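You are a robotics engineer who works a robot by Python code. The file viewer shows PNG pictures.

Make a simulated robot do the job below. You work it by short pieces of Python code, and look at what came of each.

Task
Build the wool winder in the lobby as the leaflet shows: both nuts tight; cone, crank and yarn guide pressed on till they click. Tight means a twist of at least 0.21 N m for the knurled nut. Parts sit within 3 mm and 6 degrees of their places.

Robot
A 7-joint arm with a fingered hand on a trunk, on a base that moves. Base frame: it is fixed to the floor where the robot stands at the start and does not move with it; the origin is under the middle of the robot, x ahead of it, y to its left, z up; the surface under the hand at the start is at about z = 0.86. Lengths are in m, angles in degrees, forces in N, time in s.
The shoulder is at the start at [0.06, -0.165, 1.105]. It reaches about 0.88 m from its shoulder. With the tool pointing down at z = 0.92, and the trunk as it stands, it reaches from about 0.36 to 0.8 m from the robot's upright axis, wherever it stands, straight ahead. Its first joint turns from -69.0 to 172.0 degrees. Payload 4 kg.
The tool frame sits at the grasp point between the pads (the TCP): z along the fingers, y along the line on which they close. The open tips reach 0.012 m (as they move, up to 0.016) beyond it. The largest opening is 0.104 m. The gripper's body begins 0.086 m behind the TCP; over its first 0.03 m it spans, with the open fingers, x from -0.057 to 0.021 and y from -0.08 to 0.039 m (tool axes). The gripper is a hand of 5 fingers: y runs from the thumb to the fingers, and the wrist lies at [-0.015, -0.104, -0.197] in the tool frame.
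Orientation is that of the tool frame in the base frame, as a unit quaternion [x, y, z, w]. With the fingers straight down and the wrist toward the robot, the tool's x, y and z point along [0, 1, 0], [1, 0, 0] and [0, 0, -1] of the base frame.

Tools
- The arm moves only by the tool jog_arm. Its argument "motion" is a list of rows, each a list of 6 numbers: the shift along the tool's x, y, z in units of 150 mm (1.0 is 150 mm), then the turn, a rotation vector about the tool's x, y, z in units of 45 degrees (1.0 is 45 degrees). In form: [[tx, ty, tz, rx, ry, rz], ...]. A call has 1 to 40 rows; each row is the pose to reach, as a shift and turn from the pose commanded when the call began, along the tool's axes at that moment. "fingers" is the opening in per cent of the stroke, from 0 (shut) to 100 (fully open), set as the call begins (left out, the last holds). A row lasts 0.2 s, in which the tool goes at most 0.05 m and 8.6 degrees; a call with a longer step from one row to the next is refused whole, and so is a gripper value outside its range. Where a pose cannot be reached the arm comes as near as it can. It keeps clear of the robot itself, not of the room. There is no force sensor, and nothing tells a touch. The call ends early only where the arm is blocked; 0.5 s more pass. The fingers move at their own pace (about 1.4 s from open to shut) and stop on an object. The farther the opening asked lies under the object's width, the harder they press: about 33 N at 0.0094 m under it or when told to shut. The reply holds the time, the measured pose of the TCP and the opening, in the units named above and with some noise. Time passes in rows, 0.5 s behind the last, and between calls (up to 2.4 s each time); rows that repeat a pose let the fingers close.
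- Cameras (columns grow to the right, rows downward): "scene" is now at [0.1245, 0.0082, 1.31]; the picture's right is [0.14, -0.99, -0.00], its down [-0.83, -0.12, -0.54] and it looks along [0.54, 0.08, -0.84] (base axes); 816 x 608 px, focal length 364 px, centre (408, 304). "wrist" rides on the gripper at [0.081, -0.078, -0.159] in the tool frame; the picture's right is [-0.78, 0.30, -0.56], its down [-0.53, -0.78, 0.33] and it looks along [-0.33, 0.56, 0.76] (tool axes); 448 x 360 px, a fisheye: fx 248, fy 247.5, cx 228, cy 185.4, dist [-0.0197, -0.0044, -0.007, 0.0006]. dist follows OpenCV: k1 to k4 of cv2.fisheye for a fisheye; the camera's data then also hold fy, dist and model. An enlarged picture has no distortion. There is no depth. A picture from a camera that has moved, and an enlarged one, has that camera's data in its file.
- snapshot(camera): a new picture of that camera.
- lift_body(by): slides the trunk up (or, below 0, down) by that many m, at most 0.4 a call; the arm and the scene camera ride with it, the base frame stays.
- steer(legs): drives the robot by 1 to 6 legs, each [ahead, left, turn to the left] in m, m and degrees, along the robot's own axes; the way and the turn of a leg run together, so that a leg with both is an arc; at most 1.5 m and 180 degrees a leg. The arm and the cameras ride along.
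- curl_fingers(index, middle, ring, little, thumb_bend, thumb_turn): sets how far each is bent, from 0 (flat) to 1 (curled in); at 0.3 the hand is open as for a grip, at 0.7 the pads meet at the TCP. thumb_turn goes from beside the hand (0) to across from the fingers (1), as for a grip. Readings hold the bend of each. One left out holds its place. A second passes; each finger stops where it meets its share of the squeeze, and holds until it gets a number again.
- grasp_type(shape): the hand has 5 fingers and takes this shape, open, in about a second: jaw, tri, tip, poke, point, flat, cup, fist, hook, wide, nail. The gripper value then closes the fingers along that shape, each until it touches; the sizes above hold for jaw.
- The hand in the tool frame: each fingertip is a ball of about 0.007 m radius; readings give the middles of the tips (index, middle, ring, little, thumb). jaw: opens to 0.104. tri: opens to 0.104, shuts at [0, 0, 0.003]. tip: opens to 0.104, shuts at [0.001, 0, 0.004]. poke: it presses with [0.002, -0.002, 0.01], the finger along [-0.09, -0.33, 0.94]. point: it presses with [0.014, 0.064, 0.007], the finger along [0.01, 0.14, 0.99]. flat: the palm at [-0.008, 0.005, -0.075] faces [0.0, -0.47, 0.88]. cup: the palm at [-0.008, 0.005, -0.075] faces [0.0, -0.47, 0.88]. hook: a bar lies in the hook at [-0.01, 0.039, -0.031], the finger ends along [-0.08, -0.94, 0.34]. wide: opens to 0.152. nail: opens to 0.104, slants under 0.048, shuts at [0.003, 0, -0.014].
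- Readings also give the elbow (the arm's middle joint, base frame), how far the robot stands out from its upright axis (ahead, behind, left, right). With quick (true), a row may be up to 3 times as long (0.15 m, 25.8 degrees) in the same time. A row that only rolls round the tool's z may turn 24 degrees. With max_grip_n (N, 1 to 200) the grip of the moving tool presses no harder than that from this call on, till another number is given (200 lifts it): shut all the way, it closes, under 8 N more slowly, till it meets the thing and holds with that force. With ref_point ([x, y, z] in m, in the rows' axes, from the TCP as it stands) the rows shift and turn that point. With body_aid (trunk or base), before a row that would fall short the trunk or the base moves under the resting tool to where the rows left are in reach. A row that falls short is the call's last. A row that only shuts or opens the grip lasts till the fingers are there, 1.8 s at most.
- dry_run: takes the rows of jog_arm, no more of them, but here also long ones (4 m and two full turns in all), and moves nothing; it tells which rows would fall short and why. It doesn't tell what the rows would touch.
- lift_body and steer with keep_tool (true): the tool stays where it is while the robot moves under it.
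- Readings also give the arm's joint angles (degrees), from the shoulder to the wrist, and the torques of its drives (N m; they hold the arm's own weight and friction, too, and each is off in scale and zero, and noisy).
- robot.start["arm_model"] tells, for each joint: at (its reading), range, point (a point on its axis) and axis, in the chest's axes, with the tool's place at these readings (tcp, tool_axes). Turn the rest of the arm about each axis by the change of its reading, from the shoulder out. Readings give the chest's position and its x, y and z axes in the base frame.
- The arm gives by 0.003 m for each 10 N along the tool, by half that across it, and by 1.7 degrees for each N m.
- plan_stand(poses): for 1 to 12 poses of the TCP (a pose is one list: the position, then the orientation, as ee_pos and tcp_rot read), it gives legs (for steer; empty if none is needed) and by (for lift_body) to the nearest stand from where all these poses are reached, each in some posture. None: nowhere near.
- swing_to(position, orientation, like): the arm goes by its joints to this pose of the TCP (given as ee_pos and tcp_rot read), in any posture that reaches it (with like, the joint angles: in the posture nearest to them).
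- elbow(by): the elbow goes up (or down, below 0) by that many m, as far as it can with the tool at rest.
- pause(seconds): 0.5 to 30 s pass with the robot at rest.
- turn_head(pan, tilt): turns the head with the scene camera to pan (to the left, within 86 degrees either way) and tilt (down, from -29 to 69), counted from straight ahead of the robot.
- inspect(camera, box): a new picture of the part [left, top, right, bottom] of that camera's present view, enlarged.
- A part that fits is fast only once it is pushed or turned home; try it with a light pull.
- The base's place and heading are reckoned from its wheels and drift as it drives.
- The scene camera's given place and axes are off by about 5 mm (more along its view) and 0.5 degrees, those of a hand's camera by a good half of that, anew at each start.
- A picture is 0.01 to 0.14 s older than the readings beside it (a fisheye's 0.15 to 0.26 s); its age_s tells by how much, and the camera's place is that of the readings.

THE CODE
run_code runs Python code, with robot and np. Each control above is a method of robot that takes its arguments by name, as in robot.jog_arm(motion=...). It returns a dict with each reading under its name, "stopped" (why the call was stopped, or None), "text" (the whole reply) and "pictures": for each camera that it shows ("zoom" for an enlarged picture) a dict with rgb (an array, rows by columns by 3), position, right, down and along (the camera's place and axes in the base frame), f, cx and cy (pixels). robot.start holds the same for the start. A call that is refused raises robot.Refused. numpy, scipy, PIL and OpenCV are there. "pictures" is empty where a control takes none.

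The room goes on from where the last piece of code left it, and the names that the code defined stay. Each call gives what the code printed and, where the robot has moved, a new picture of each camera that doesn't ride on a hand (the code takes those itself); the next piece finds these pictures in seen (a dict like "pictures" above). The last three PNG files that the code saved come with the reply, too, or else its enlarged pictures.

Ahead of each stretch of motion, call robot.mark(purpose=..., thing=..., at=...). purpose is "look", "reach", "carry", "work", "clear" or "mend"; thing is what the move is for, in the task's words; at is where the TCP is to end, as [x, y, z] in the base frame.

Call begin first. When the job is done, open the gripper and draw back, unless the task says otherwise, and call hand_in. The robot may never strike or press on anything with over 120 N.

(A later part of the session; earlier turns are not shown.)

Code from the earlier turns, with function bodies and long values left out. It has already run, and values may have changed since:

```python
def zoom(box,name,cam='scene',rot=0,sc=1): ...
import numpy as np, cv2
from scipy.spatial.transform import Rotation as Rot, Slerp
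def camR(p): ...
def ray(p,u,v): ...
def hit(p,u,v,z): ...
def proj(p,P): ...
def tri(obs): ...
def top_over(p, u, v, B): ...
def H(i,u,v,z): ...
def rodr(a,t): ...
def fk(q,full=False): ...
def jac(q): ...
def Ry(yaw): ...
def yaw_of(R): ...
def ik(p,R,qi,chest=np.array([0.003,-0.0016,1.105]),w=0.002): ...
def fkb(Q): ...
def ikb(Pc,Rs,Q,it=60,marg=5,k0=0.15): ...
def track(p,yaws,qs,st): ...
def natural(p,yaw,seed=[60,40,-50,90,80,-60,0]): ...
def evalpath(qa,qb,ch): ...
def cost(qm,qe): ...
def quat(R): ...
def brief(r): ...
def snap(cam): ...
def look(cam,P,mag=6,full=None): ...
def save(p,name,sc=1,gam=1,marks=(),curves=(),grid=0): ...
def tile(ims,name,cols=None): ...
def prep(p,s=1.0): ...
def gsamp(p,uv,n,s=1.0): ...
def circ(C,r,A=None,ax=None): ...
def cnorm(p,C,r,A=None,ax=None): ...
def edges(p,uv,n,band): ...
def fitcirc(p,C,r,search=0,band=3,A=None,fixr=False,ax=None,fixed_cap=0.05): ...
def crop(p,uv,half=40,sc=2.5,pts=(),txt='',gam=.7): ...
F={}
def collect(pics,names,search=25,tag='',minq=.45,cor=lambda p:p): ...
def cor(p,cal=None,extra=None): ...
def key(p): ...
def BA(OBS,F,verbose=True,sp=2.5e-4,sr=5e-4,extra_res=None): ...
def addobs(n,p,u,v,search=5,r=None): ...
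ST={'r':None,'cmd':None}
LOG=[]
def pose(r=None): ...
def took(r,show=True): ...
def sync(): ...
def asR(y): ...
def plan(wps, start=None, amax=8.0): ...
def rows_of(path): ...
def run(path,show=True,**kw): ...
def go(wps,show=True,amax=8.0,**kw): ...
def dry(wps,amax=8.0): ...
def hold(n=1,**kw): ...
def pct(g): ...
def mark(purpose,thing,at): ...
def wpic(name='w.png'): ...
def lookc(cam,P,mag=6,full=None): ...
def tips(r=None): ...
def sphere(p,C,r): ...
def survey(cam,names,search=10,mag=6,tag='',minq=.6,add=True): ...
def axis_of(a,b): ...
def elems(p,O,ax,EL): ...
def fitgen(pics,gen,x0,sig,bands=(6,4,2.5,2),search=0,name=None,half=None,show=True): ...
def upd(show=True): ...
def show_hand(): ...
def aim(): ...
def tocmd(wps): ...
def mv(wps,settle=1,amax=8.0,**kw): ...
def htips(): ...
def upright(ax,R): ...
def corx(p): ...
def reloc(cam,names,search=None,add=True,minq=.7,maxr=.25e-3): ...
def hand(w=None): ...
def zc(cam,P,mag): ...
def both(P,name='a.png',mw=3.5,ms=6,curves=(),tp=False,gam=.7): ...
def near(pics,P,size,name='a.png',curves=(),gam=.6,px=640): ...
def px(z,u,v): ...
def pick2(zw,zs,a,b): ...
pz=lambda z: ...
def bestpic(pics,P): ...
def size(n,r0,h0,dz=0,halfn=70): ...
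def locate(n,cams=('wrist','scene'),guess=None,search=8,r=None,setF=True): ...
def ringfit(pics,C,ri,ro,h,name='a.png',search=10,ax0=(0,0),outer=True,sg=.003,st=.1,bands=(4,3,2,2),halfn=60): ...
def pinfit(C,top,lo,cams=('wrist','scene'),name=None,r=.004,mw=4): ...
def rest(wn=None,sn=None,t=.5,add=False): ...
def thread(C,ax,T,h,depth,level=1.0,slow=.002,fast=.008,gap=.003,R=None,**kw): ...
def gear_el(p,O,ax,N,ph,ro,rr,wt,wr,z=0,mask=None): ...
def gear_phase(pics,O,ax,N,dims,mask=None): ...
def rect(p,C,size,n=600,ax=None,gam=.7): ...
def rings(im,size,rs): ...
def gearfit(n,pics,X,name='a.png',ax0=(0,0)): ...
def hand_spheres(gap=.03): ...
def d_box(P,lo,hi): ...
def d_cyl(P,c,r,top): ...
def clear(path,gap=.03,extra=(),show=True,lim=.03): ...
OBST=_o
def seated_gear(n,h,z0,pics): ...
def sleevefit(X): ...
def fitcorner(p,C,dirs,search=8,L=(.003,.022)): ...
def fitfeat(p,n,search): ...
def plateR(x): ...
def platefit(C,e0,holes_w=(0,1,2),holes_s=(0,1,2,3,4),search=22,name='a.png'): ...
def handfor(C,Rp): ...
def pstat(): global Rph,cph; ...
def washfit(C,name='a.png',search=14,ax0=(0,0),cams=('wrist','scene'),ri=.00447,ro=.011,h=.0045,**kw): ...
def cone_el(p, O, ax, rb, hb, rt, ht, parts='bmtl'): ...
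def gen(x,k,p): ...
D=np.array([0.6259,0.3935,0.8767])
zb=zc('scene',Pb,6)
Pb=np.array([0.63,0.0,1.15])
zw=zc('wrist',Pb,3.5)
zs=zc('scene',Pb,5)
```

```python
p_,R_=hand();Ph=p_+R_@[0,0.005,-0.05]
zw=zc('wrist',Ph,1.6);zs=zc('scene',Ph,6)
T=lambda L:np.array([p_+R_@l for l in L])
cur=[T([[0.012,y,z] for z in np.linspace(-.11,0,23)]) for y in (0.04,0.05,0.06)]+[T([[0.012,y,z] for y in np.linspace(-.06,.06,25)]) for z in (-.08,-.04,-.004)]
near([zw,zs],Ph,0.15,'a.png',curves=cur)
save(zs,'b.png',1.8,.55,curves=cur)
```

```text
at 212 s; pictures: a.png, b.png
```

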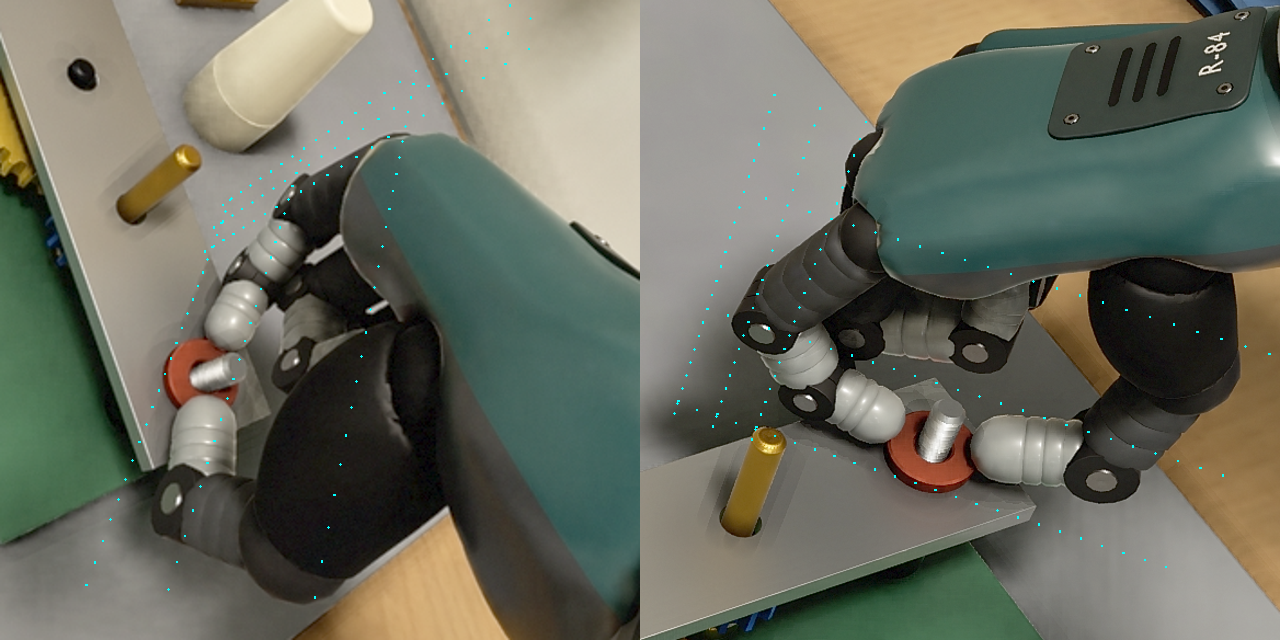

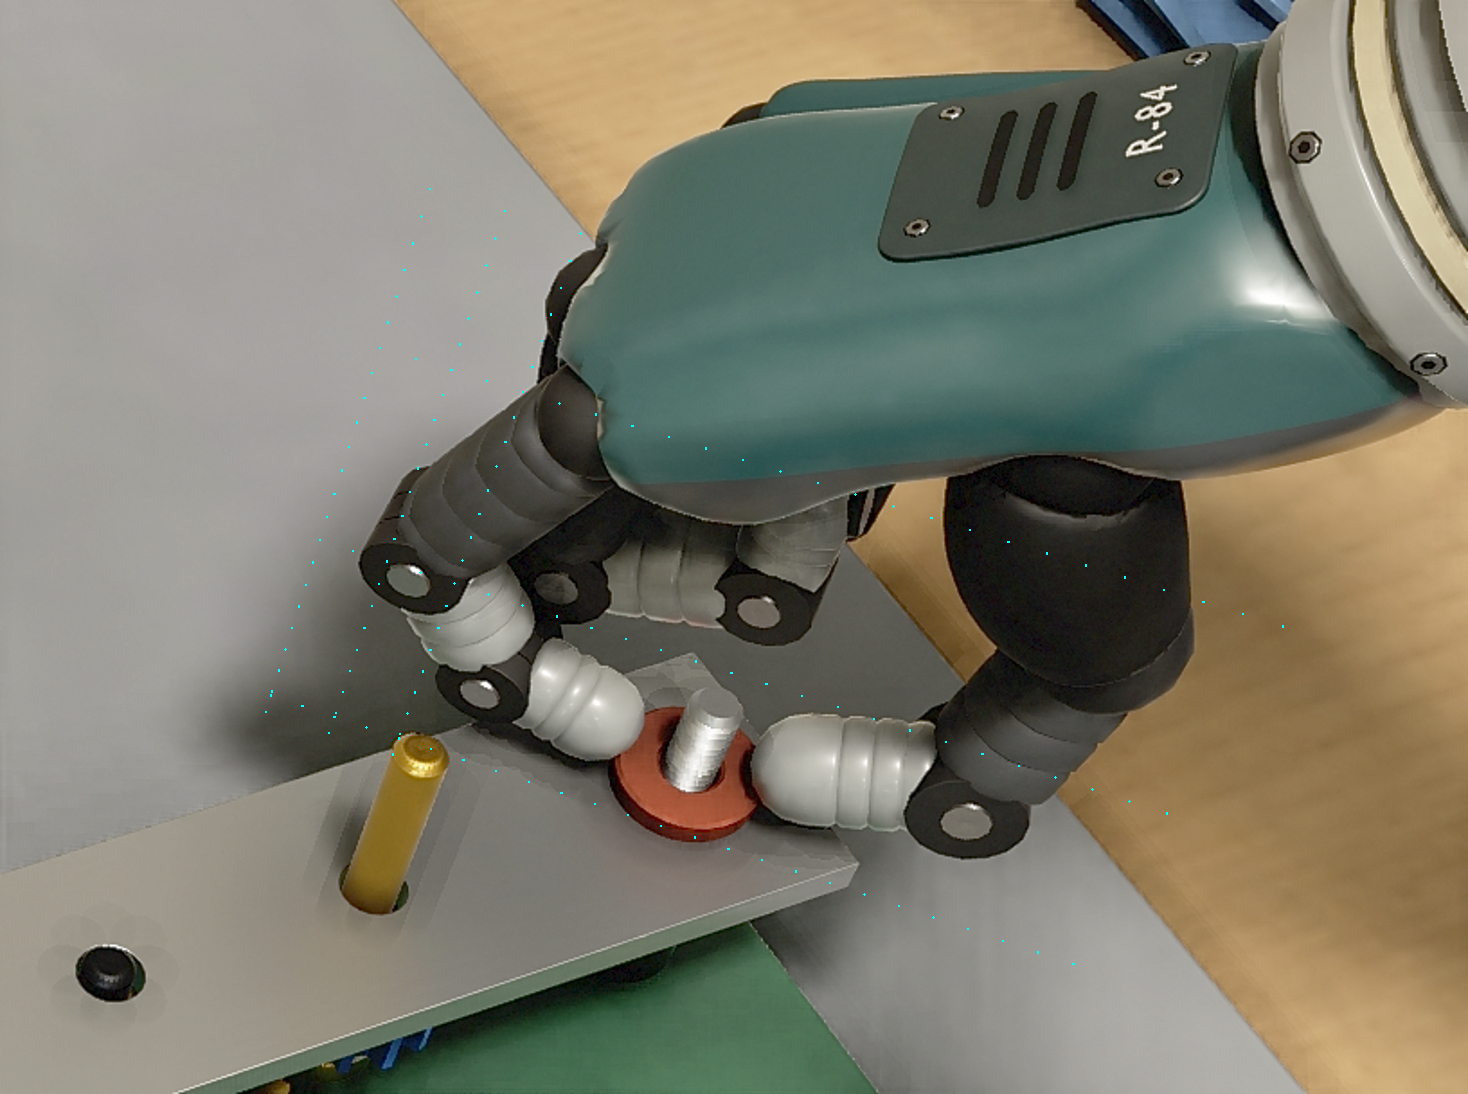

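```python
zw=zc('wrist',Ph,1.6);zs=zc('scene',Ph,6);near([zw,zs],Ph,0.15,'a.png')
for n,a,b in (('iPIP',(290,197),(762,333)),('iDIP',(236,268),(806,402)),('mDIP',(290,362),(975,355)),('mPIP',(297,288),(855,339)),('tIP',(171,497),(1101,481)),('itip',(228,323),(882,421)),('ttip',(204,420),(1000,447))):
    X=pick2(zw,zs,a,b);print(n,(R_.T@(X-p_)*1e3).round(1))
for r in LOG:
    if r.get('shape')=='nail': print(r['t'],r['finger_gap'],r['fingertips'][0],r['fingertips'][4],r['bend'])
```

```text
pt [ 0.4005 -0.1086  0.9576] [0.02 0.02]
iPIP [  9.   46.4 -34.8]
pt [ 0.3908 -0.1208  0.9369] [0.15 0.15]
iDIP [  7.1  31.  -14.1]
pt [ 0.3751 -0.1509  0.9605] [0.04 0.04]
mDIP [ -3.   -1.4 -37.5]
pt [ 0.3952 -0.133   0.9519] [0.35 0.35]
mPIP [ -4.6  25.5 -29. ]
pt [ 0.3417 -0.1698  0.9433] [0.14 0.14]
tIP [  7.1 -38.4 -20.2]
pt [ 0.3796 -0.1353  0.9373] [0.46 0.46]
itip [  4.8  12.8 -14.4]
pt [ 0.3618 -0.1573  0.9376] [0.32 0.32]
ttip [  1.8 -15.3 -14.5]
164.6 0.1037 [0.0009, 0.059, 0.0021] [0.0001, -0.0598, 0.0027] [0.3, 0.92, 0.95, 0.96, 0.33, 0.97]
167.5 0.0486 [0.0013, 0.0312, -0.0139] [0.0007, -0.032, -0.0136] [0.59, 0.93, 0.95, 0.96, 0.38, 1.0]
168.0 0.0486 [0.0013, 0.0312, -0.0139] [0.0007, -0.032, -0.0136] [0.59, 0.93, 0.95, 0.96, 0.38, 1.0]
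170.1 0.0486 [0.0013, 0.0312, -0.0139] [0.0007, -0.032, -0.0136] [0.59, 0.93, 0.95, 0.96, 0.38, 1.0]
170.6 0.0486 [0.0013, 0.0312, -0.0139] [0.0004, -0.032, -0.0141] [0.59, 0.93, 0.95, 0.96, 0.38, 1.0]
171.0 0.0486 [0.0013, 0.0312, -0.0139] [0.0004, -0.032, -0.0141] [0.6, 0.93, 0.95, 0.96, 0.38, 1.0]
171.7 0.0403 [0.0013, 0.0261, -0.0148] [0.0002, -0.0305, -0.0149] [0.65, 0.93, 0.95, 0.96, 0.41, 1.0]
173.0 0.0394 [0.0026, 0.0253, -0.0144] [0.0006, -0.0275, -0.0141] [0.66, 1.0, 1.0, 1.0, 0.43, 1.0]
173.5 0.0394 [0.0026, 0.0253, -0.0144] [0.0006, -0.0275, -0.0141] [0.66, 1.0, 1.0, 1.0, 0.43, 1.0]
174.5 0.0394 [0.0026, 0.0253, -0.0144] [0.0006, -0.0275, -0.0141] [0.66, 1.0, 1.0, 1.0, 0.43, 1.0]
178.2 0.0375 [0.0026, 0.0253, -0.0144] [0.0006, -0.0275, -0.0141] [0.66, 1.0, 1.0, 1.0, 0.43, 1.0]
178.7 0.0367 [0.0012, 0.0256, -0.0129] [0.0014, -0.0275, -0.0141] [0.65, 1.0, 1.0, 1.0, 0.44, 1.0]
179.5 0.0367 [0.0012, 0.0256, -0.0129] [0.0016, -0.0267, -0.0138] [0.65, 1.0, 1.0, 1.0, 0.44, 1.0]
180.0 0.0367 [0.0012, 0.0256, -0.0129] [0.0016, -0.0267, -0.0138] [0.65, 1.0, 1.0, 1.0, 0.44, 1.0]
181.6 0.0367 [0.0012, 0.0256, -0.0129] [0.0016, -0.0267, -0.0138] [0.65, 1.0, 1.0, 1.0, 0.44, 1.0]
182.1 0.0367 [0.0012, 0.0256, -0.0129] [0.0016, -0.0267, -0.0138] [0.65, 1.0, 1.0, 1.0, 0.44, 1.0]
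183.5 0.0367 [0.0012, 0.0256, -0.0129] [0.0016, -0.0267, -0.0138] [0.65, 1.0, 1.0, 1.0, 0.44, 1.0]
184.0 0.0367 [0.0012, 0.0256, -0.0129] [0.0016, -0.0267, -0.0138] [0.65, 1.0, 1.0, 1.0, 0.44, 1.0]
185.3 0.0525 [-0.0003, 0.0331, -0.0113] [0.0006, -0.0335, -0.012] [0.56, 0.93, 0.96, 0.97, 0.38, 1.0]
185.8 0.0525 [-0.0003, 0.0331, -0.0113] [0.0006, -0.0335, -0.012] [0.56, 0.93, 0.95, 0.96, 0.38, 1.0]
188.6 0.0525 [-0.0003, 0.0331, -0.0113] [0.0006, -0.0335, -0.012] [0.56, 0.93, 0.95, 0.96, 0.38, 1.0]
189.1 0.0525 [-0.0003, 0.0331, -0.0113] [0.0006, -0.0335, -0.012] [0.56, 0.93, 0.95, 0.96, 0.38, 1.0]
190.3 0.0335 [0.0015, 0.0213, -0.0151] [0.0021, -0.0248, -0.0156] [0.71, 0.93, 0.95, 0.96, 0.48, 1.0]
191.8 0.0158 [0.003, 0.0153, -0.013] [0.0033, -0.0172, -0.0147] [0.73, 0.96, 0.98, 0.99, 0.5, 1.0]
194.4 0.015 [0.0033, 0.014, -0.0135] [0.0033, -0.0172, -0.0147] [0.73, 0.97, 0.99, 1.0, 0.5, 1.0]
194.9 0.015 [0.0033, 0.014, -0.0135] [0.0033, -0.0172, -0.0147] [0.73, 0.97, 0.99, 1.0, 0.5, 1.0]
196.5 0.0149 [0.0033, 0.014, -0.0135] [0.0033, -0.0172, -0.0147] [0.73, 0.97, 0.99, 1.0, 0.5, 1.0]
197.0 0.0149 [0.0033, 0.014, -0.0135] [0.0033, -0.0172, -0.0147] [0.73, 0.97, 0.99, 1.0, 0.5, 1.0]
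198.5 0.032 [0.0019, 0.0236, -0.0132] [0.0021, -0.025, -0.0138] [0.69, 0.93, 0.96, 0.97, 0.5, 1.0]
201.4 0.032 [0.0019, 0.0236, -0.0132] [0.0021, -0.025, -0.0138] [0.69, 0.93, 0.95, 0.96, 0.5, 1.0]
201.9 0.032 [0.0019, 0.0236, -0.0132] [0.0021, -0.025, -0.0138] [0.69, 0.93, 0.95, 0.96, 0.5, 1.0]
203.0 0.0324 [0.0019, 0.0228, -0.0135] [0.0021, -0.025, -0.0138] [0.69, 0.93, 0.95, 0.96, 0.5, 1.0]
204.5 0.0154 [0.003, 0.0141, -0.0132] [0.0035, -0.0166, -0.0143] [0.73, 0.96, 0.98, 0.99, 0.5, 1.0]
209.1 0.0143 [0.003, 0.0141, -0.0132] [0.0021, -0.0165, -0.0155] [0.73, 1.0, 1.0, 1.0, 0.5, 1.0]
209.6 0.0143 [0.003, 0.0141, -0.0132] [0.0021, -0.0165, -0.0155] [0.73, 1.0, 1.0, 1.0, 0.5, 1.0]
211.3 0.0144 [0.003, 0.0141, -0.0132] [0.0021, -0.0165, -0.0155] [0.73, 1.0, 1.0, 1.0, 0.5, 1.0]
211.8 0.0144 [0.003, 0.0141, -0.0132] [0.0021, -0.0165, -0.0155] [0.73, 1.0, 1.0, 1.0, 0.5, 1.0]
at 212 s; pictures: a.png
```

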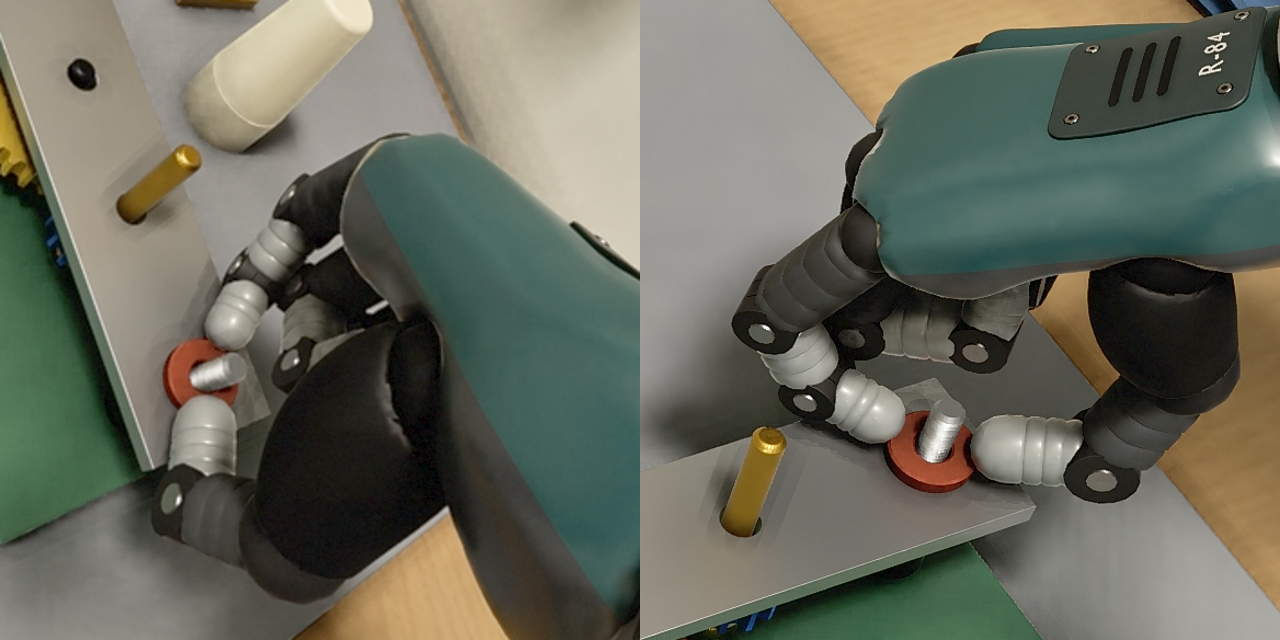

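```python
OBST['wall']=('b',[0.690,-1,0],[1,1,2])
R27=Ry(27);g=np.array([D[0],D[1],0])-R27@np.array([0.0003,-0.0002,0])
pa,Ra=aim()
w=[(pa+[0,0,0.004],Ra,.004),(pa+[0,0,0.055],Ra,.025,.012),(np.r_[.385,-.05,0.995],42,.045,.04),(np.r_[.43,.34,0.975],27,.05,.07),(np.r_[.55,.395,0.908],27,.04,.03),(np.r_[g[:2],0.892],27,.022)]
P=plan(w);clear(P,0.062,lim=.04);dry(tocmd(w))
```

```text
clearance mm (row, sphere): {'shelf': (27, 20, 0), 'wall': (5, 20, 16), 'guide': (24, 14, 36), 'ring': (14, 13, 36), 'sL': (31, 7, 21), 'h1': (35, 6, 21), 'h3': (23, 4, 21), 'sR': (9, 0, 28), 'rack': (11, 17, 21)} of 21
every row is in reach
fingertips at the last pose, as now bent (base frame): [[0.635, 0.403, 0.905], [0.626, 0.385, 0.949], [0.631, 0.369, 0.956], [0.635, 0.359, 0.961], [0.608, 0.388, 0.907]]
at 212 s; pictures: scene
```

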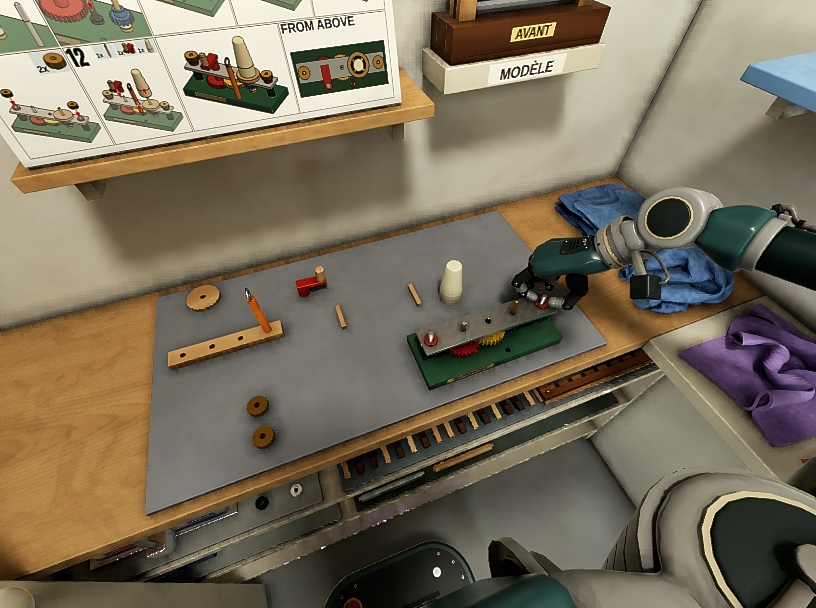

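```python
w=[(pa+[0,0,0.004],Ra,.004),(pa+[0,0,0.055],Ra,.025,.012),(np.r_[.38,-.05,0.995],42,.045,.04),(np.r_[.41,.385,0.98],27,.05,.08),(np.r_[.55,.405,0.913],27,.04,.03),(np.r_[g[:2]-[.004,0],0.892],27,.022)]
P=plan(w);clear(P,0.062,lim=.04)
mark('clear','red washer',pa+[0,0,.055])
mark('reach','wooden disc',np.r_[g[:2],0.871])
r=mv(w,settle=0,fingers=pct(0.063))
WN=['nut1','nut2','rk','disc'];SN=['cFL','cBL','cFR','hg','nut1','nut2','rk']
print(r['fingertips'])
rest();upd()
X,ims=locate('disc',setF=False)
zw=snap('wrist');save(zw,'w.png',2,.6)
z=zc('scene',D+[0,0,.03],5);save(z,'b.png',1,.6)
```

```text
clearance mm (row, sphere): {'shelf': (28, 21, 0), 'wall': (9, 21, 16), 'sL': (34, 7, 21), 'h1': (37, 6, 21), 'h3': (24, 0, 23), 'sR': (9, 0, 28), 'rack': (15, 18, 21)} of 22
t 217.1 pos [0.6215, 0.3954, 0.8922] yaw 27.5 tilt 0.32 gap 0.0634 stop None 
   q [77.4, 2.6, -87.8, 66.0, 52.9, -57.3, 44.5] elbow [0.3708, 0.0577, 1.1136] chest [-0.0169, 0.2156, 1.1882]
[[-0.0001, 0.0379, -0.0033], [-0.0091, -0.0025, -0.0466], [-0.0252, -0.0071, -0.0566], [-0.0357, -0.008, -0.0622], [0.0005, -0.0382, -0.0035]]
wrist reloc [-1.3 -0.8 -0.1  0.2 -0.4  1.1] {'rk': 0.02, 'disc': 0.01}
scene reloc [-0.   0.  -0.  -0.   0.1  0.2] {'nut1': 0.03, 'nut2': 0.01, 'rk': 0.02}
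hand [0.6203 0.3965 0.8923] yaw 27.29 down [0.09 0.21] off [-0.3  1.9 -0.4] [ 0.06 -0.04  0.22]
  disc wrist [0.6259 0.3935 0.8767] r 4.43 q 0.82
  disc scene [0.6271 0.3936 0.8767] r 4.67 q 0.50
  disc [0.6259 0.3934 0.8773] [0.44 0.44]
at 218 s; pictures: scene, w.png, b.png
```

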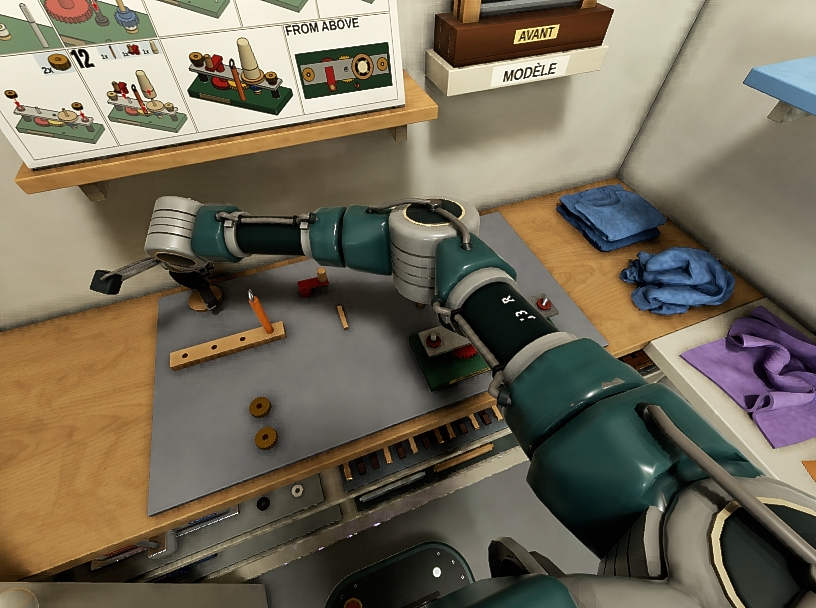

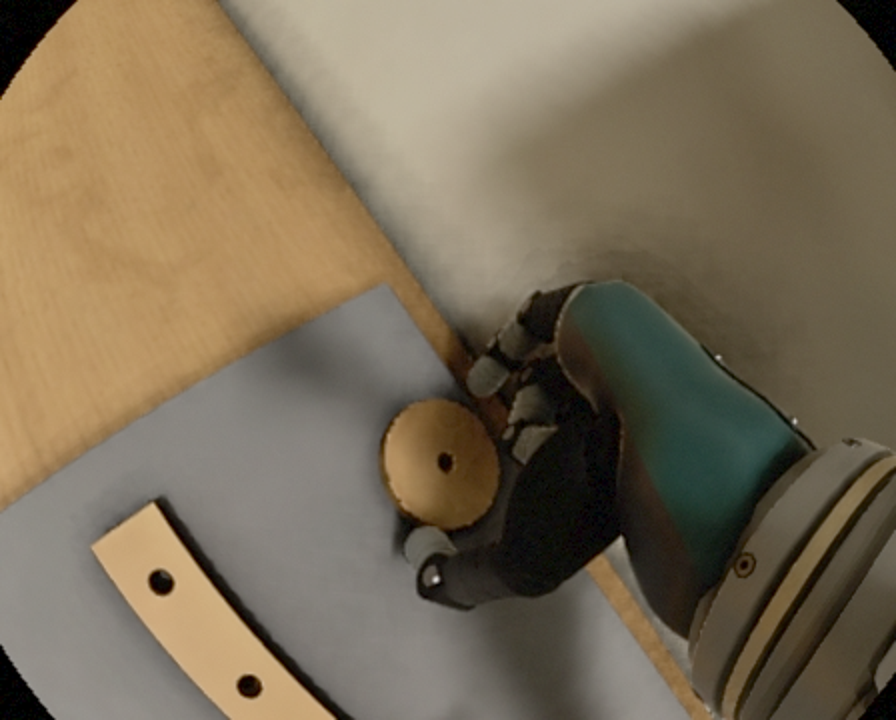

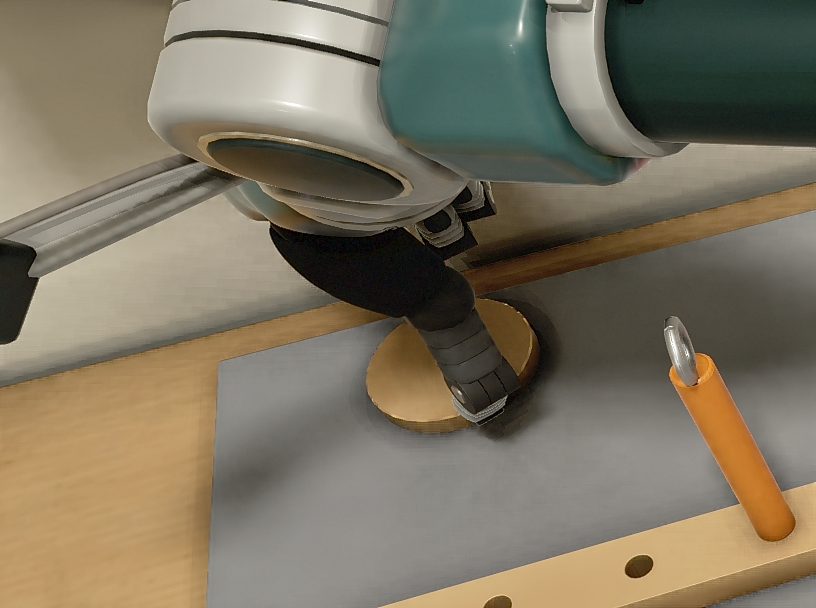

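```python
g=np.array([D[0],D[1],0])-R27@np.array([0.0005,-0.0001,0])
mark('reach','wooden disc',np.r_[g[:2],0.871])
r=mv([(np.r_[g[:2],0.884],27,.006),(np.r_[g[:2],0.8712],27,.0045)],settle=0,fingers=pct(0.059))
print(r['fingertips'],r['joint torques'])
rest();p_,R_=hand();print(p_,aim()[0])
X,ims=locate('disc',cams=('wrist',),setF=False);print(R_.T@(X-p_))
zw=zc('wrist',D,2.8);zs=zc('scene',D,6);near([zw,zs],D,0.1,'a.png')
```

```text
t 219.1 pos [0.626, 0.3915, 0.8735] yaw 26.8 tilt 0.26 gap 0.0587 stop None 
   q [76.8, 1.9, -89.7, 63.1, 53.5, -55.0, 44.1] elbow [0.3689, 0.0615, 1.1101] chest [-0.0173, 0.2154, 1.1878]
[[0.0, 0.0364, -0.0058], [-0.0076, -0.0032, -0.0485], [-0.0252, -0.0071, -0.0566], [-0.0357, -0.008, -0.0622], [-0.0007, -0.0384, -0.0072]] [17.13, -1.12, 5.95, 1.06, -0.65, 0.38, 0.07]
wrist reloc [-1.6  0.5 -0.1 -0.5 -1.1  0.2] {'disc': 0.01}
scene reloc [-0.5 -0.2  0.1  0.6  0.1 -2. ] {'cFL': 0.64, 'nut1': 0.18, 'nut2': 0.25, 'rk': 0.27}
[0.6257 0.3927 0.873 ] [0.6262 0.3931 0.8712]
  disc wrist [0.6259 0.3935 0.8767] r 4.43 q 0.82
[ 0.0005  0.0005 -0.0037]
at 220 s; pictures: scene, a.png
```

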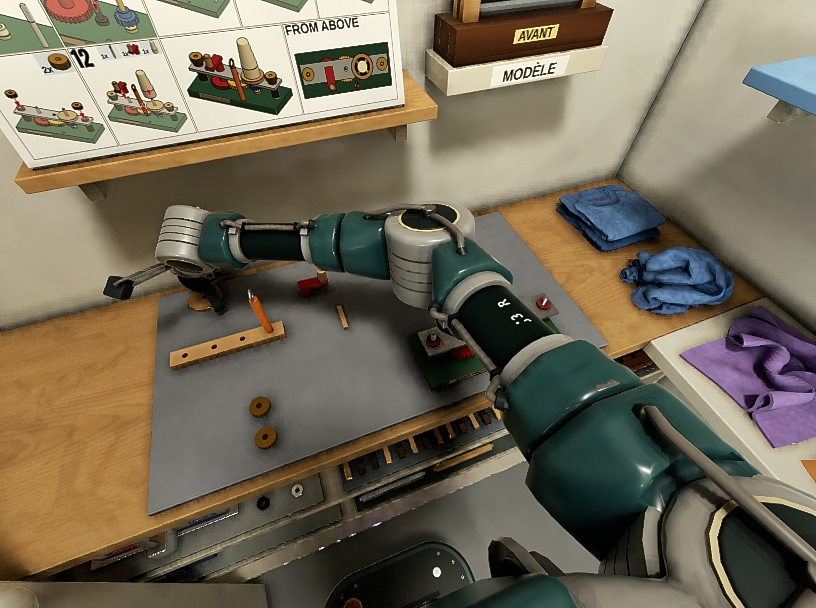

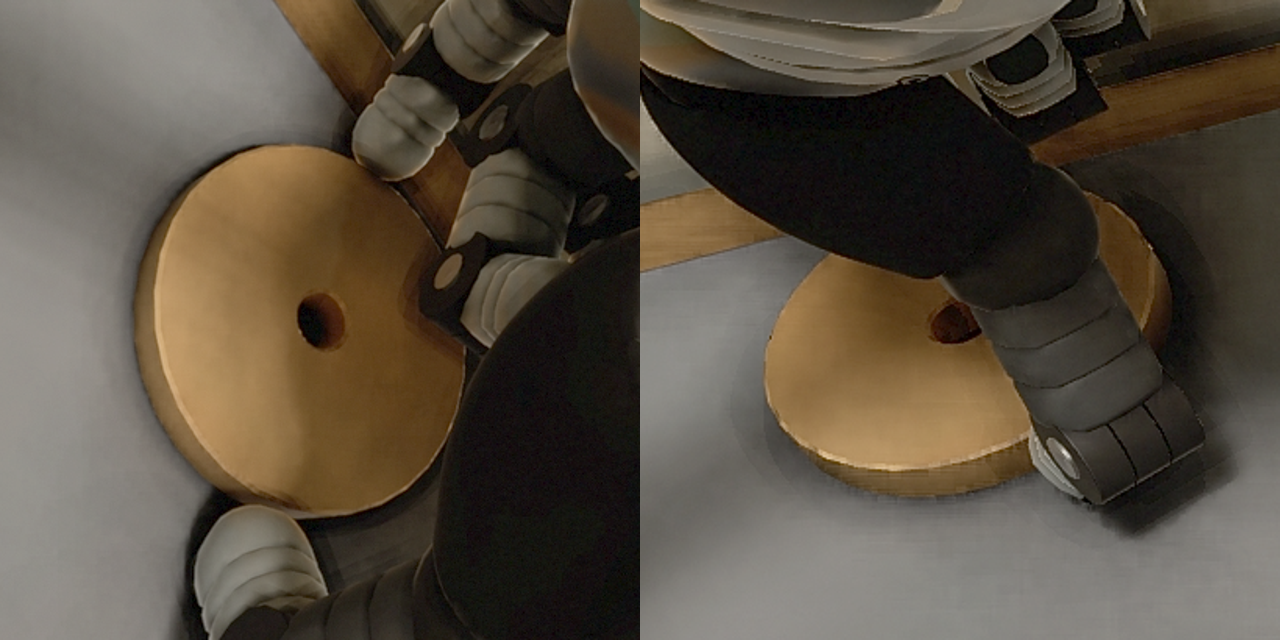

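```python
r=hold(1,fingers=0,max_grip_n=7)
print(r['fingertips'],r['joint torques'])
SN=['nut1','nut2','rk'];WN=['rk']
zw=zc('wrist',D,2.8);zs=zc('scene',D,6);near([zw,zs],D,0.1,'a.png')
print(hand()[0])
```

```text
t 220.3 pos [0.6257, 0.3916, 0.8732] yaw 26.8 tilt 0.26 gap 0.0447 stop None 
   q [76.7, 1.9, -89.8, 63.2, 53.4, -55.0, 44.2] elbow [0.3689, 0.0615, 1.1101] chest [-0.0173, 0.2148, 1.1885]
[[0.0004, 0.0301, -0.0124], [-0.0076, -0.0032, -0.0485], [-0.0249, -0.0073, -0.0548], [-0.0378, -0.0093, -0.0618], [0.0013, -0.0304, -0.0143]] [18.21, -1.2, 6.58, 1.09, -0.63, 0.31, 0.03]
[0.6269 0.391  0.871 ]
at 220 s; pictures: scene, a.png
```

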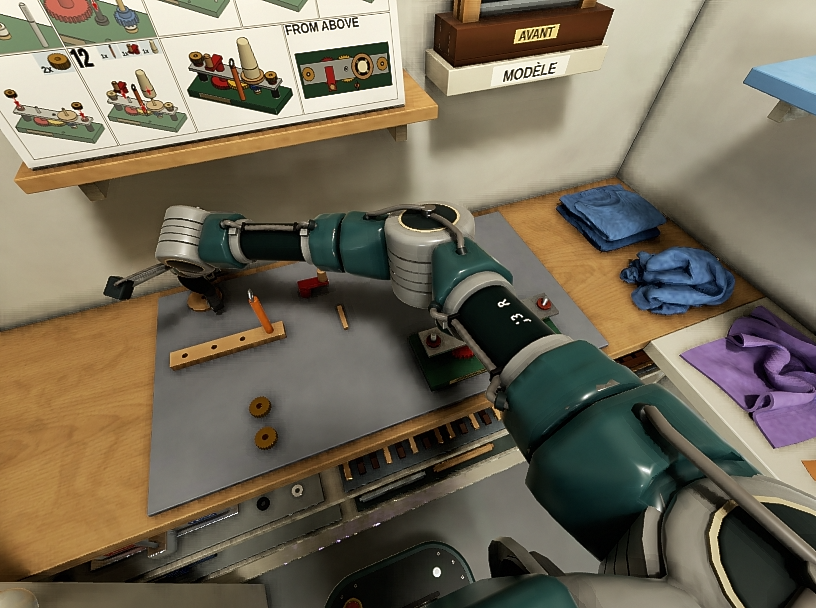

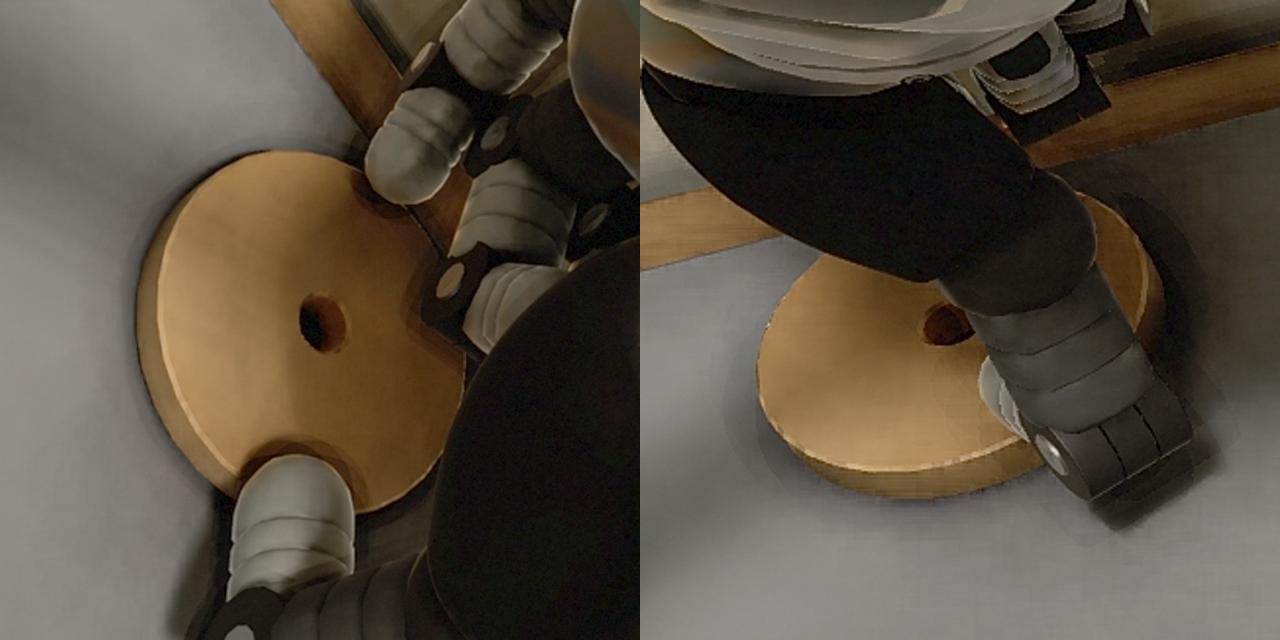

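```python
took(robot.pause(seconds=.5),False);r=ST['r'];print(r['finger_gap'],r['ee_pos'],r['fingertips'],r['joint torques'])
zw=zc('wrist',D,2.8);zs=zc('scene',D,6);near([zw,zs],D,0.1,'a.png')
```

```text
0.0318 [0.6273, 0.3924, 0.8712] [[0.0014, 0.0205, -0.0143], [-0.0082, -0.0038, -0.0492], [-0.0249, -0.0076, -0.0565], [-0.0357, -0.0085, -0.0636], [0.0024, -0.024, -0.0147]] [18.89, -2.22, 7.06, 1.1, -0.59, 0.45, 0.0]
at 222 s; pictures: scene, a.png
```

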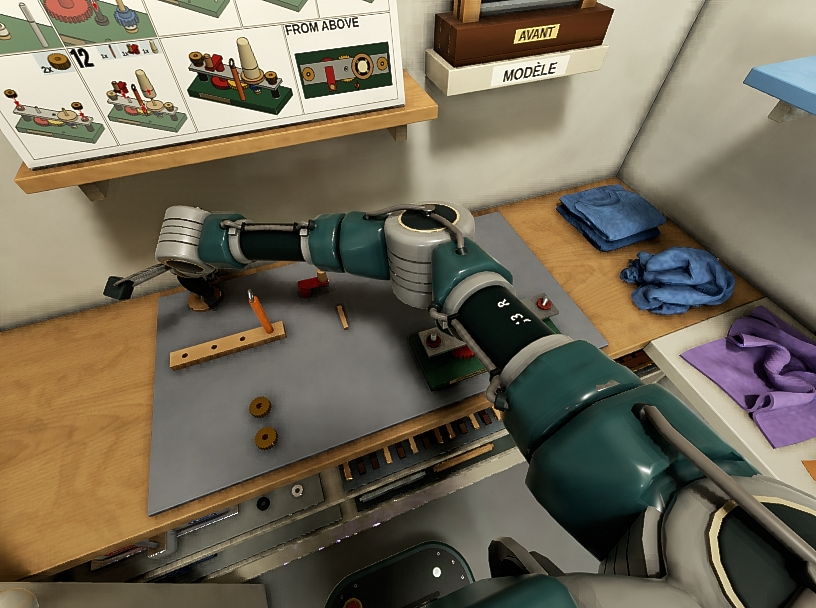

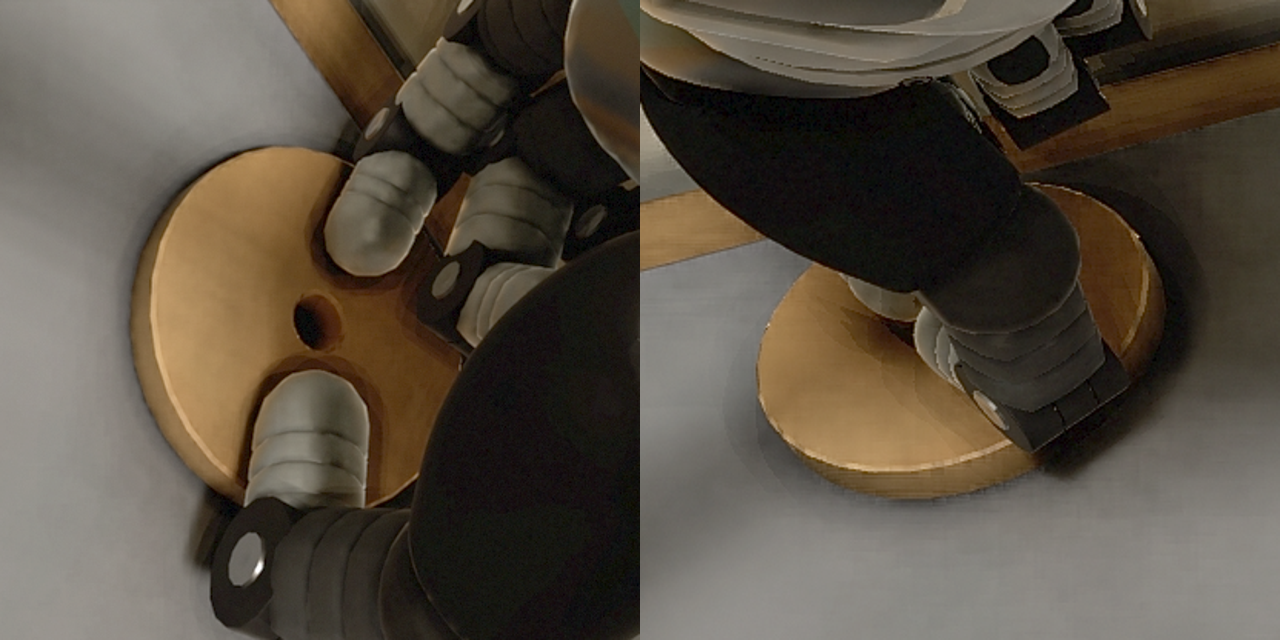

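```python
pa,Ra=aim()
mark('mend','wooden disc',np.r_[pa[:2],0.895])
r=mv([(np.r_[pa[:2]-[.002,0],0.896],27,.0125)],settle=0)
took(robot.grasp_type(shape='tip'),False);print(ST['r']['fingertips'])
F['disc'][0]=D.copy()
rest(wn=['rk','nut1','nut2'],t=0)
X,ims=locate('disc',setF=False);print(hand()[0],aim()[0])
zs=zc('scene',D,6);save(zs,'a.png',1.2,.6,curves=[circ(D-[0,0,.0005],.02875)])
zw=snap('wrist');save(zw,'w.png',2,.6)
```

```text
t 222.8 pos [0.6238, 0.3905, 0.8958] yaw 26.9 tilt 0.51 gap 0.0 stop None 
   q [78.5, 2.7, -88.4, 65.4, 54.3, -57.6, 44.2] elbow [0.3751, 0.0546, 1.1199] chest [-0.0162, 0.2151, 1.1886]
[[-0.0004, 0.0543, 0.0041], [-0.0081, -0.0027, -0.0473], [-0.0246, -0.006, -0.0567], [-0.035, -0.0079, -0.063], [0.0007, -0.0571, 0.0031]]
wrist reloc [-0.3 -0.9  0.5  0.7  0.   0.4] {'rk': 0.01}
scene reloc [-0.   0.  -0.  -0.1  0.1  0.2] {'nut1': 0.05, 'nut2': 0.02, 'rk': 0.03}
  disc wrist [0.6252 0.3937 0.8767] r 4.43 q 0.90
  disc scene [0.6227 0.3942 0.8767] r 4.18 q 0.45
  disc [0.6246 0.3942 0.876 ] [1.01 1.01]
[0.6238 0.3912 0.8963] [0.6242 0.3931 0.896 ]
at 232 s; pictures: scene, a.png, w.png
```

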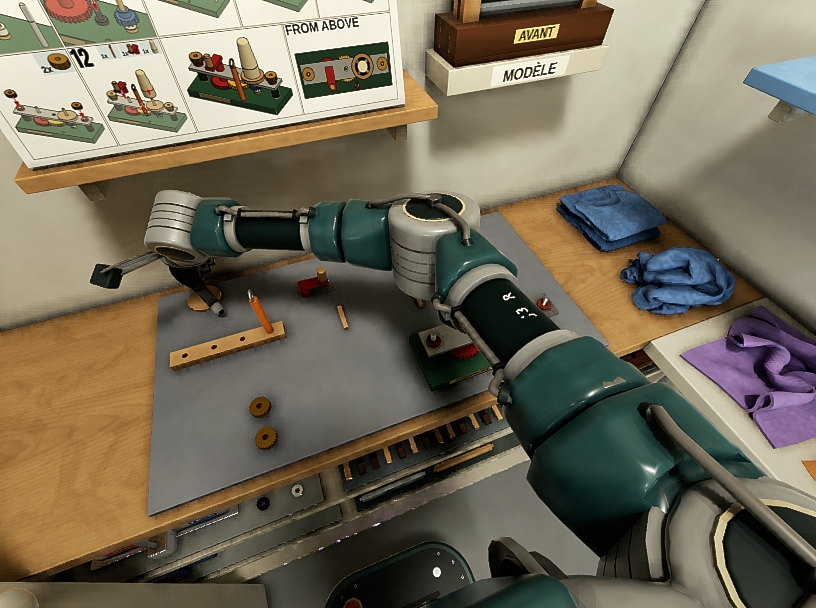

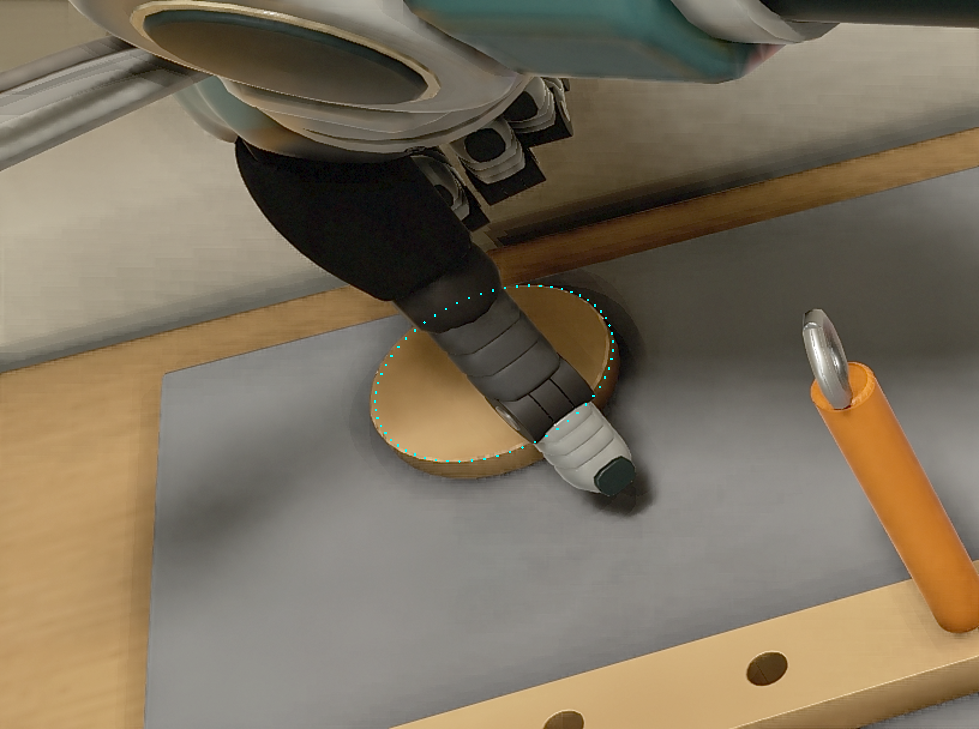

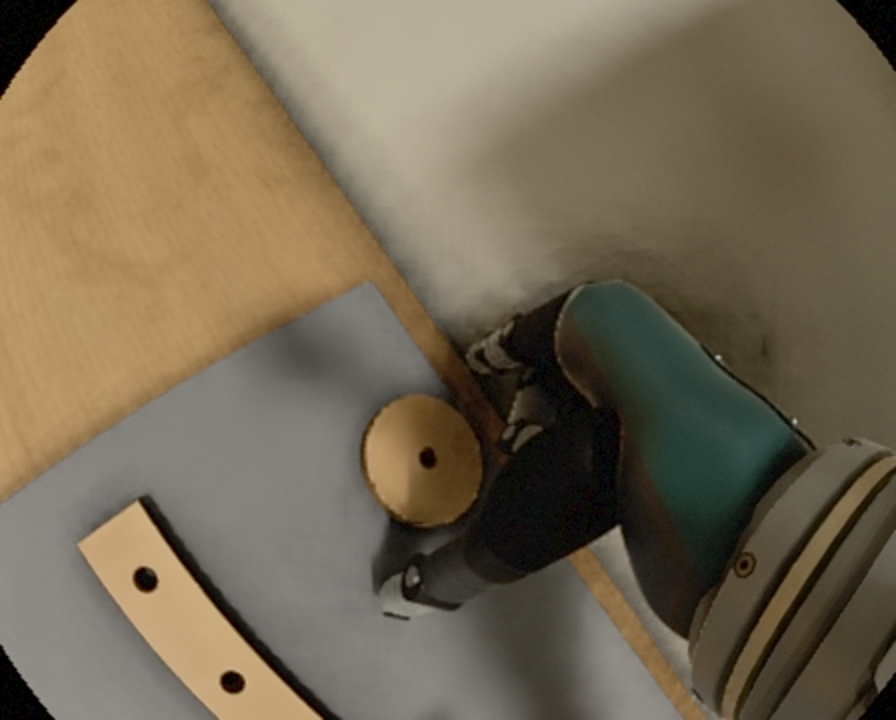

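```python
upd()
D=np.array([0.6252,0.3939,0.8767]);F['disc'][0]=D.copy()
Rt=R27@Rot.from_euler('x',0,degrees=True).as_matrix()
# thumb (tool -y) a little lower
for s in(1,-1):
    Rc=R27@Rot.from_euler('x',0.6*s,degrees=True).as_matrix()
    if (Rc@[0,-1,0])[2]<0: Rt=Rc
g=np.array([D[0],D[1],0])-Rt@np.array([0.0004,0.0,0.004]);g[2]=0
mark('reach','wooden disc',np.r_[g[:2],0.8818])
r=mv([(np.r_[g[:2],0.890],Rt,.003),(np.r_[g[:2],0.8816],Rt,.0042)],settle=0,fingers=pct(0.065),max_grip_n=8)
print(r['fingertips'],r['joint torques'])
rest(wn=['rk','disc']);p_,R_=hand();print(p_,aim()[0],R_.T@(D-p_),ST['r']['fingertips'])
zw=zc('wrist',D,2.8);zs=zc('scene',D,6);near([zw,zs],D,0.1,'a.png')
```

```text
hand [0.6238 0.3912 0.8963] yaw 26.87 down [-0.31 -0.13] off [-0.7 -0.  -0.1] [-0.07  0.27  0.09]
t 236.1 pos [0.6256, 0.3925, 0.8818] yaw 26.8 tilt 0.57 gap 0.0635 stop None 
   q [77.0, 2.3, -89.0, 64.6, 52.2, -55.8, 44.9] elbow [0.3707, 0.0593, 1.1131] chest [-0.0165, 0.2151, 1.1887]
[[-0.0005, 0.0384, 0.0031], [-0.0081, -0.0027, -0.0473], [-0.0249, -0.0072, -0.055], [-0.0365, -0.0079, -0.0624], [-0.0002, -0.039, 0.0033]] [17.03, -2.29, 5.65, 0.67, -0.43, 0.07, -0.06]
wrist reloc [-0.6  0.5 -0.1 -0.4 -0.5  0.1] {'disc': 0.01}
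scene reloc [ 0.   0.  -0.   0.   0.2  0.3] {'nut1': 0.04, 'nut2': 0.01, 'rk': 0.03}
[0.6256 0.3931 0.8817] [0.6253 0.3935 0.8816] [ 0.001  -0.0001  0.005 ] [[-0.0005, 0.0384, 0.0031], [-0.0081, -0.0027, -0.0473], [-0.0249, -0.0072, -0.055], [-0.0365, -0.0079, -0.0624], [-0.0002, -0.039, 0.0033]]
at 237 s; pictures: scene, a.png
```

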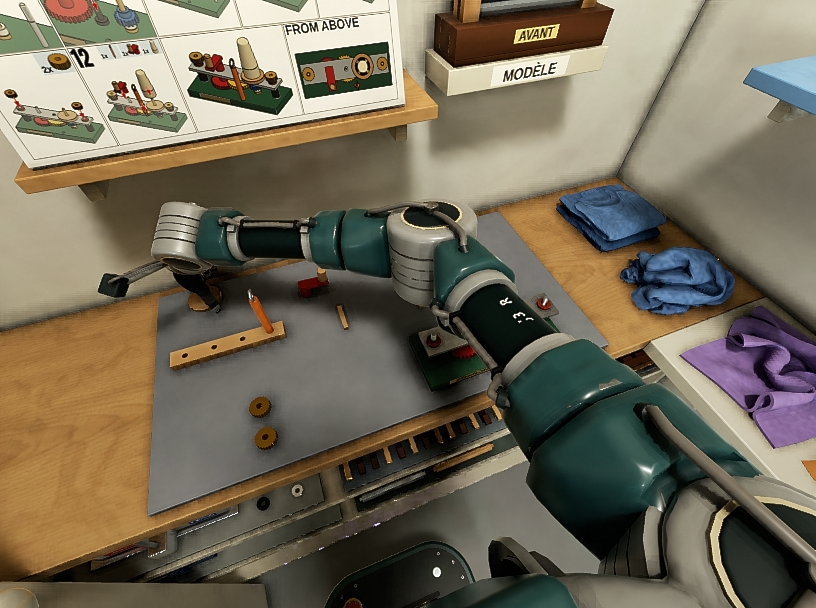

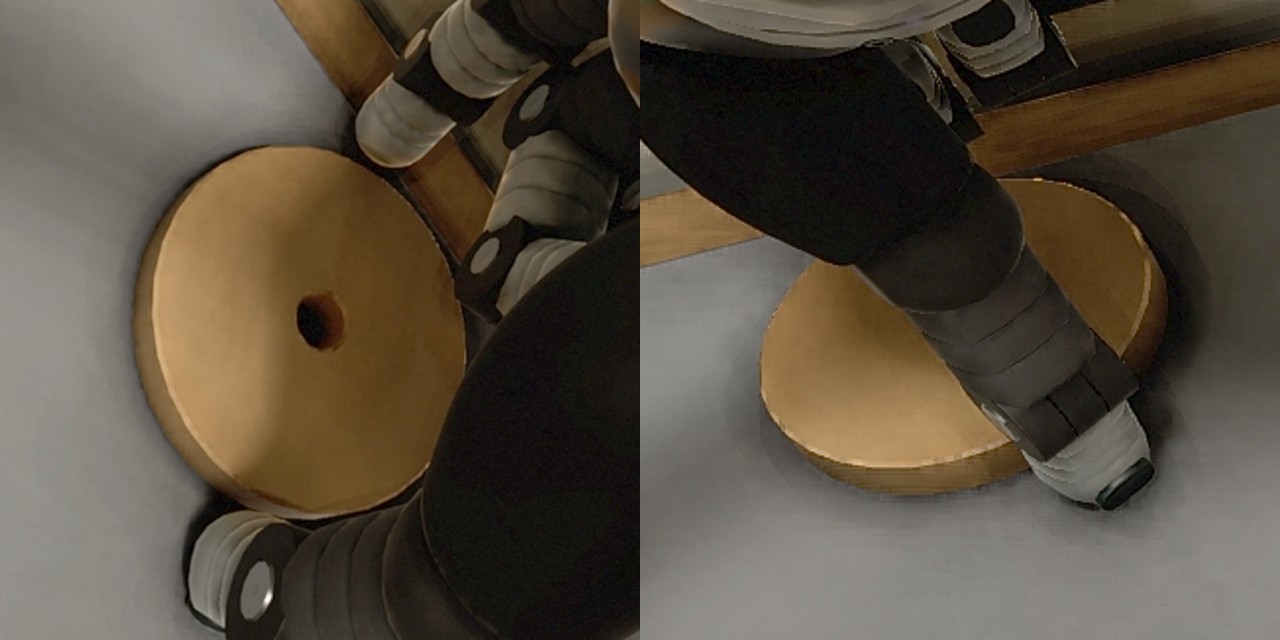

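```python
pa,Ra=aim()
r=mv([(pa+[0,0,-.0014],Ra,.003)],settle=0)
print(r['fingertips'],r['joint torques'])
r=hold(1,fingers=0,max_grip_n=8)
print(r['fingertips'],r['joint torques'])
zw=zc('wrist',D,2.8);zs=zc('scene',D,6);near([zw,zs],D,0.1,'a.png')
```

```text
t 237.2 pos [0.626, 0.393, 0.8817] yaw 26.8 tilt 0.49 gap 0.0639 stop None 
   q [77.0, 2.2, -88.9, 64.4, 52.2, -55.8, 44.8] elbow [0.3695, 0.059, 1.1134] chest [-0.0163, 0.2151, 1.1887]
[[-0.0005, 0.0384, 0.0031], [-0.0081, -0.0027, -0.0473], [-0.0249, -0.0072, -0.055], [-0.0365, -0.0079, -0.0624], [-0.001, -0.0398, 0.0032]] [15.59, -1.98, 4.67, 1.14, -0.09, -0.13, -0.06]
t 238.1 pos [0.6253, 0.3912, 0.8811] yaw 26.9 tilt 0.32 gap 0.0513 stop None 
   q [77.0, 2.2, -88.9, 64.3, 52.5, -55.9, 44.5] elbow [0.3695, 0.059, 1.1134] chest [-0.0189, 0.2137, 1.1892]
[[0.0002, 0.0288, 0.0045], [-0.0081, -0.0027, -0.0473], [-0.0249, -0.0072, -0.055], [-0.0365, -0.0079, -0.0624], [0.0, -0.0378, 0.0028]] [16.01, -1.7, 5.53, 0.07, -0.69, 0.41, -0.05]
at 238 s; pictures: scene, a.png
```

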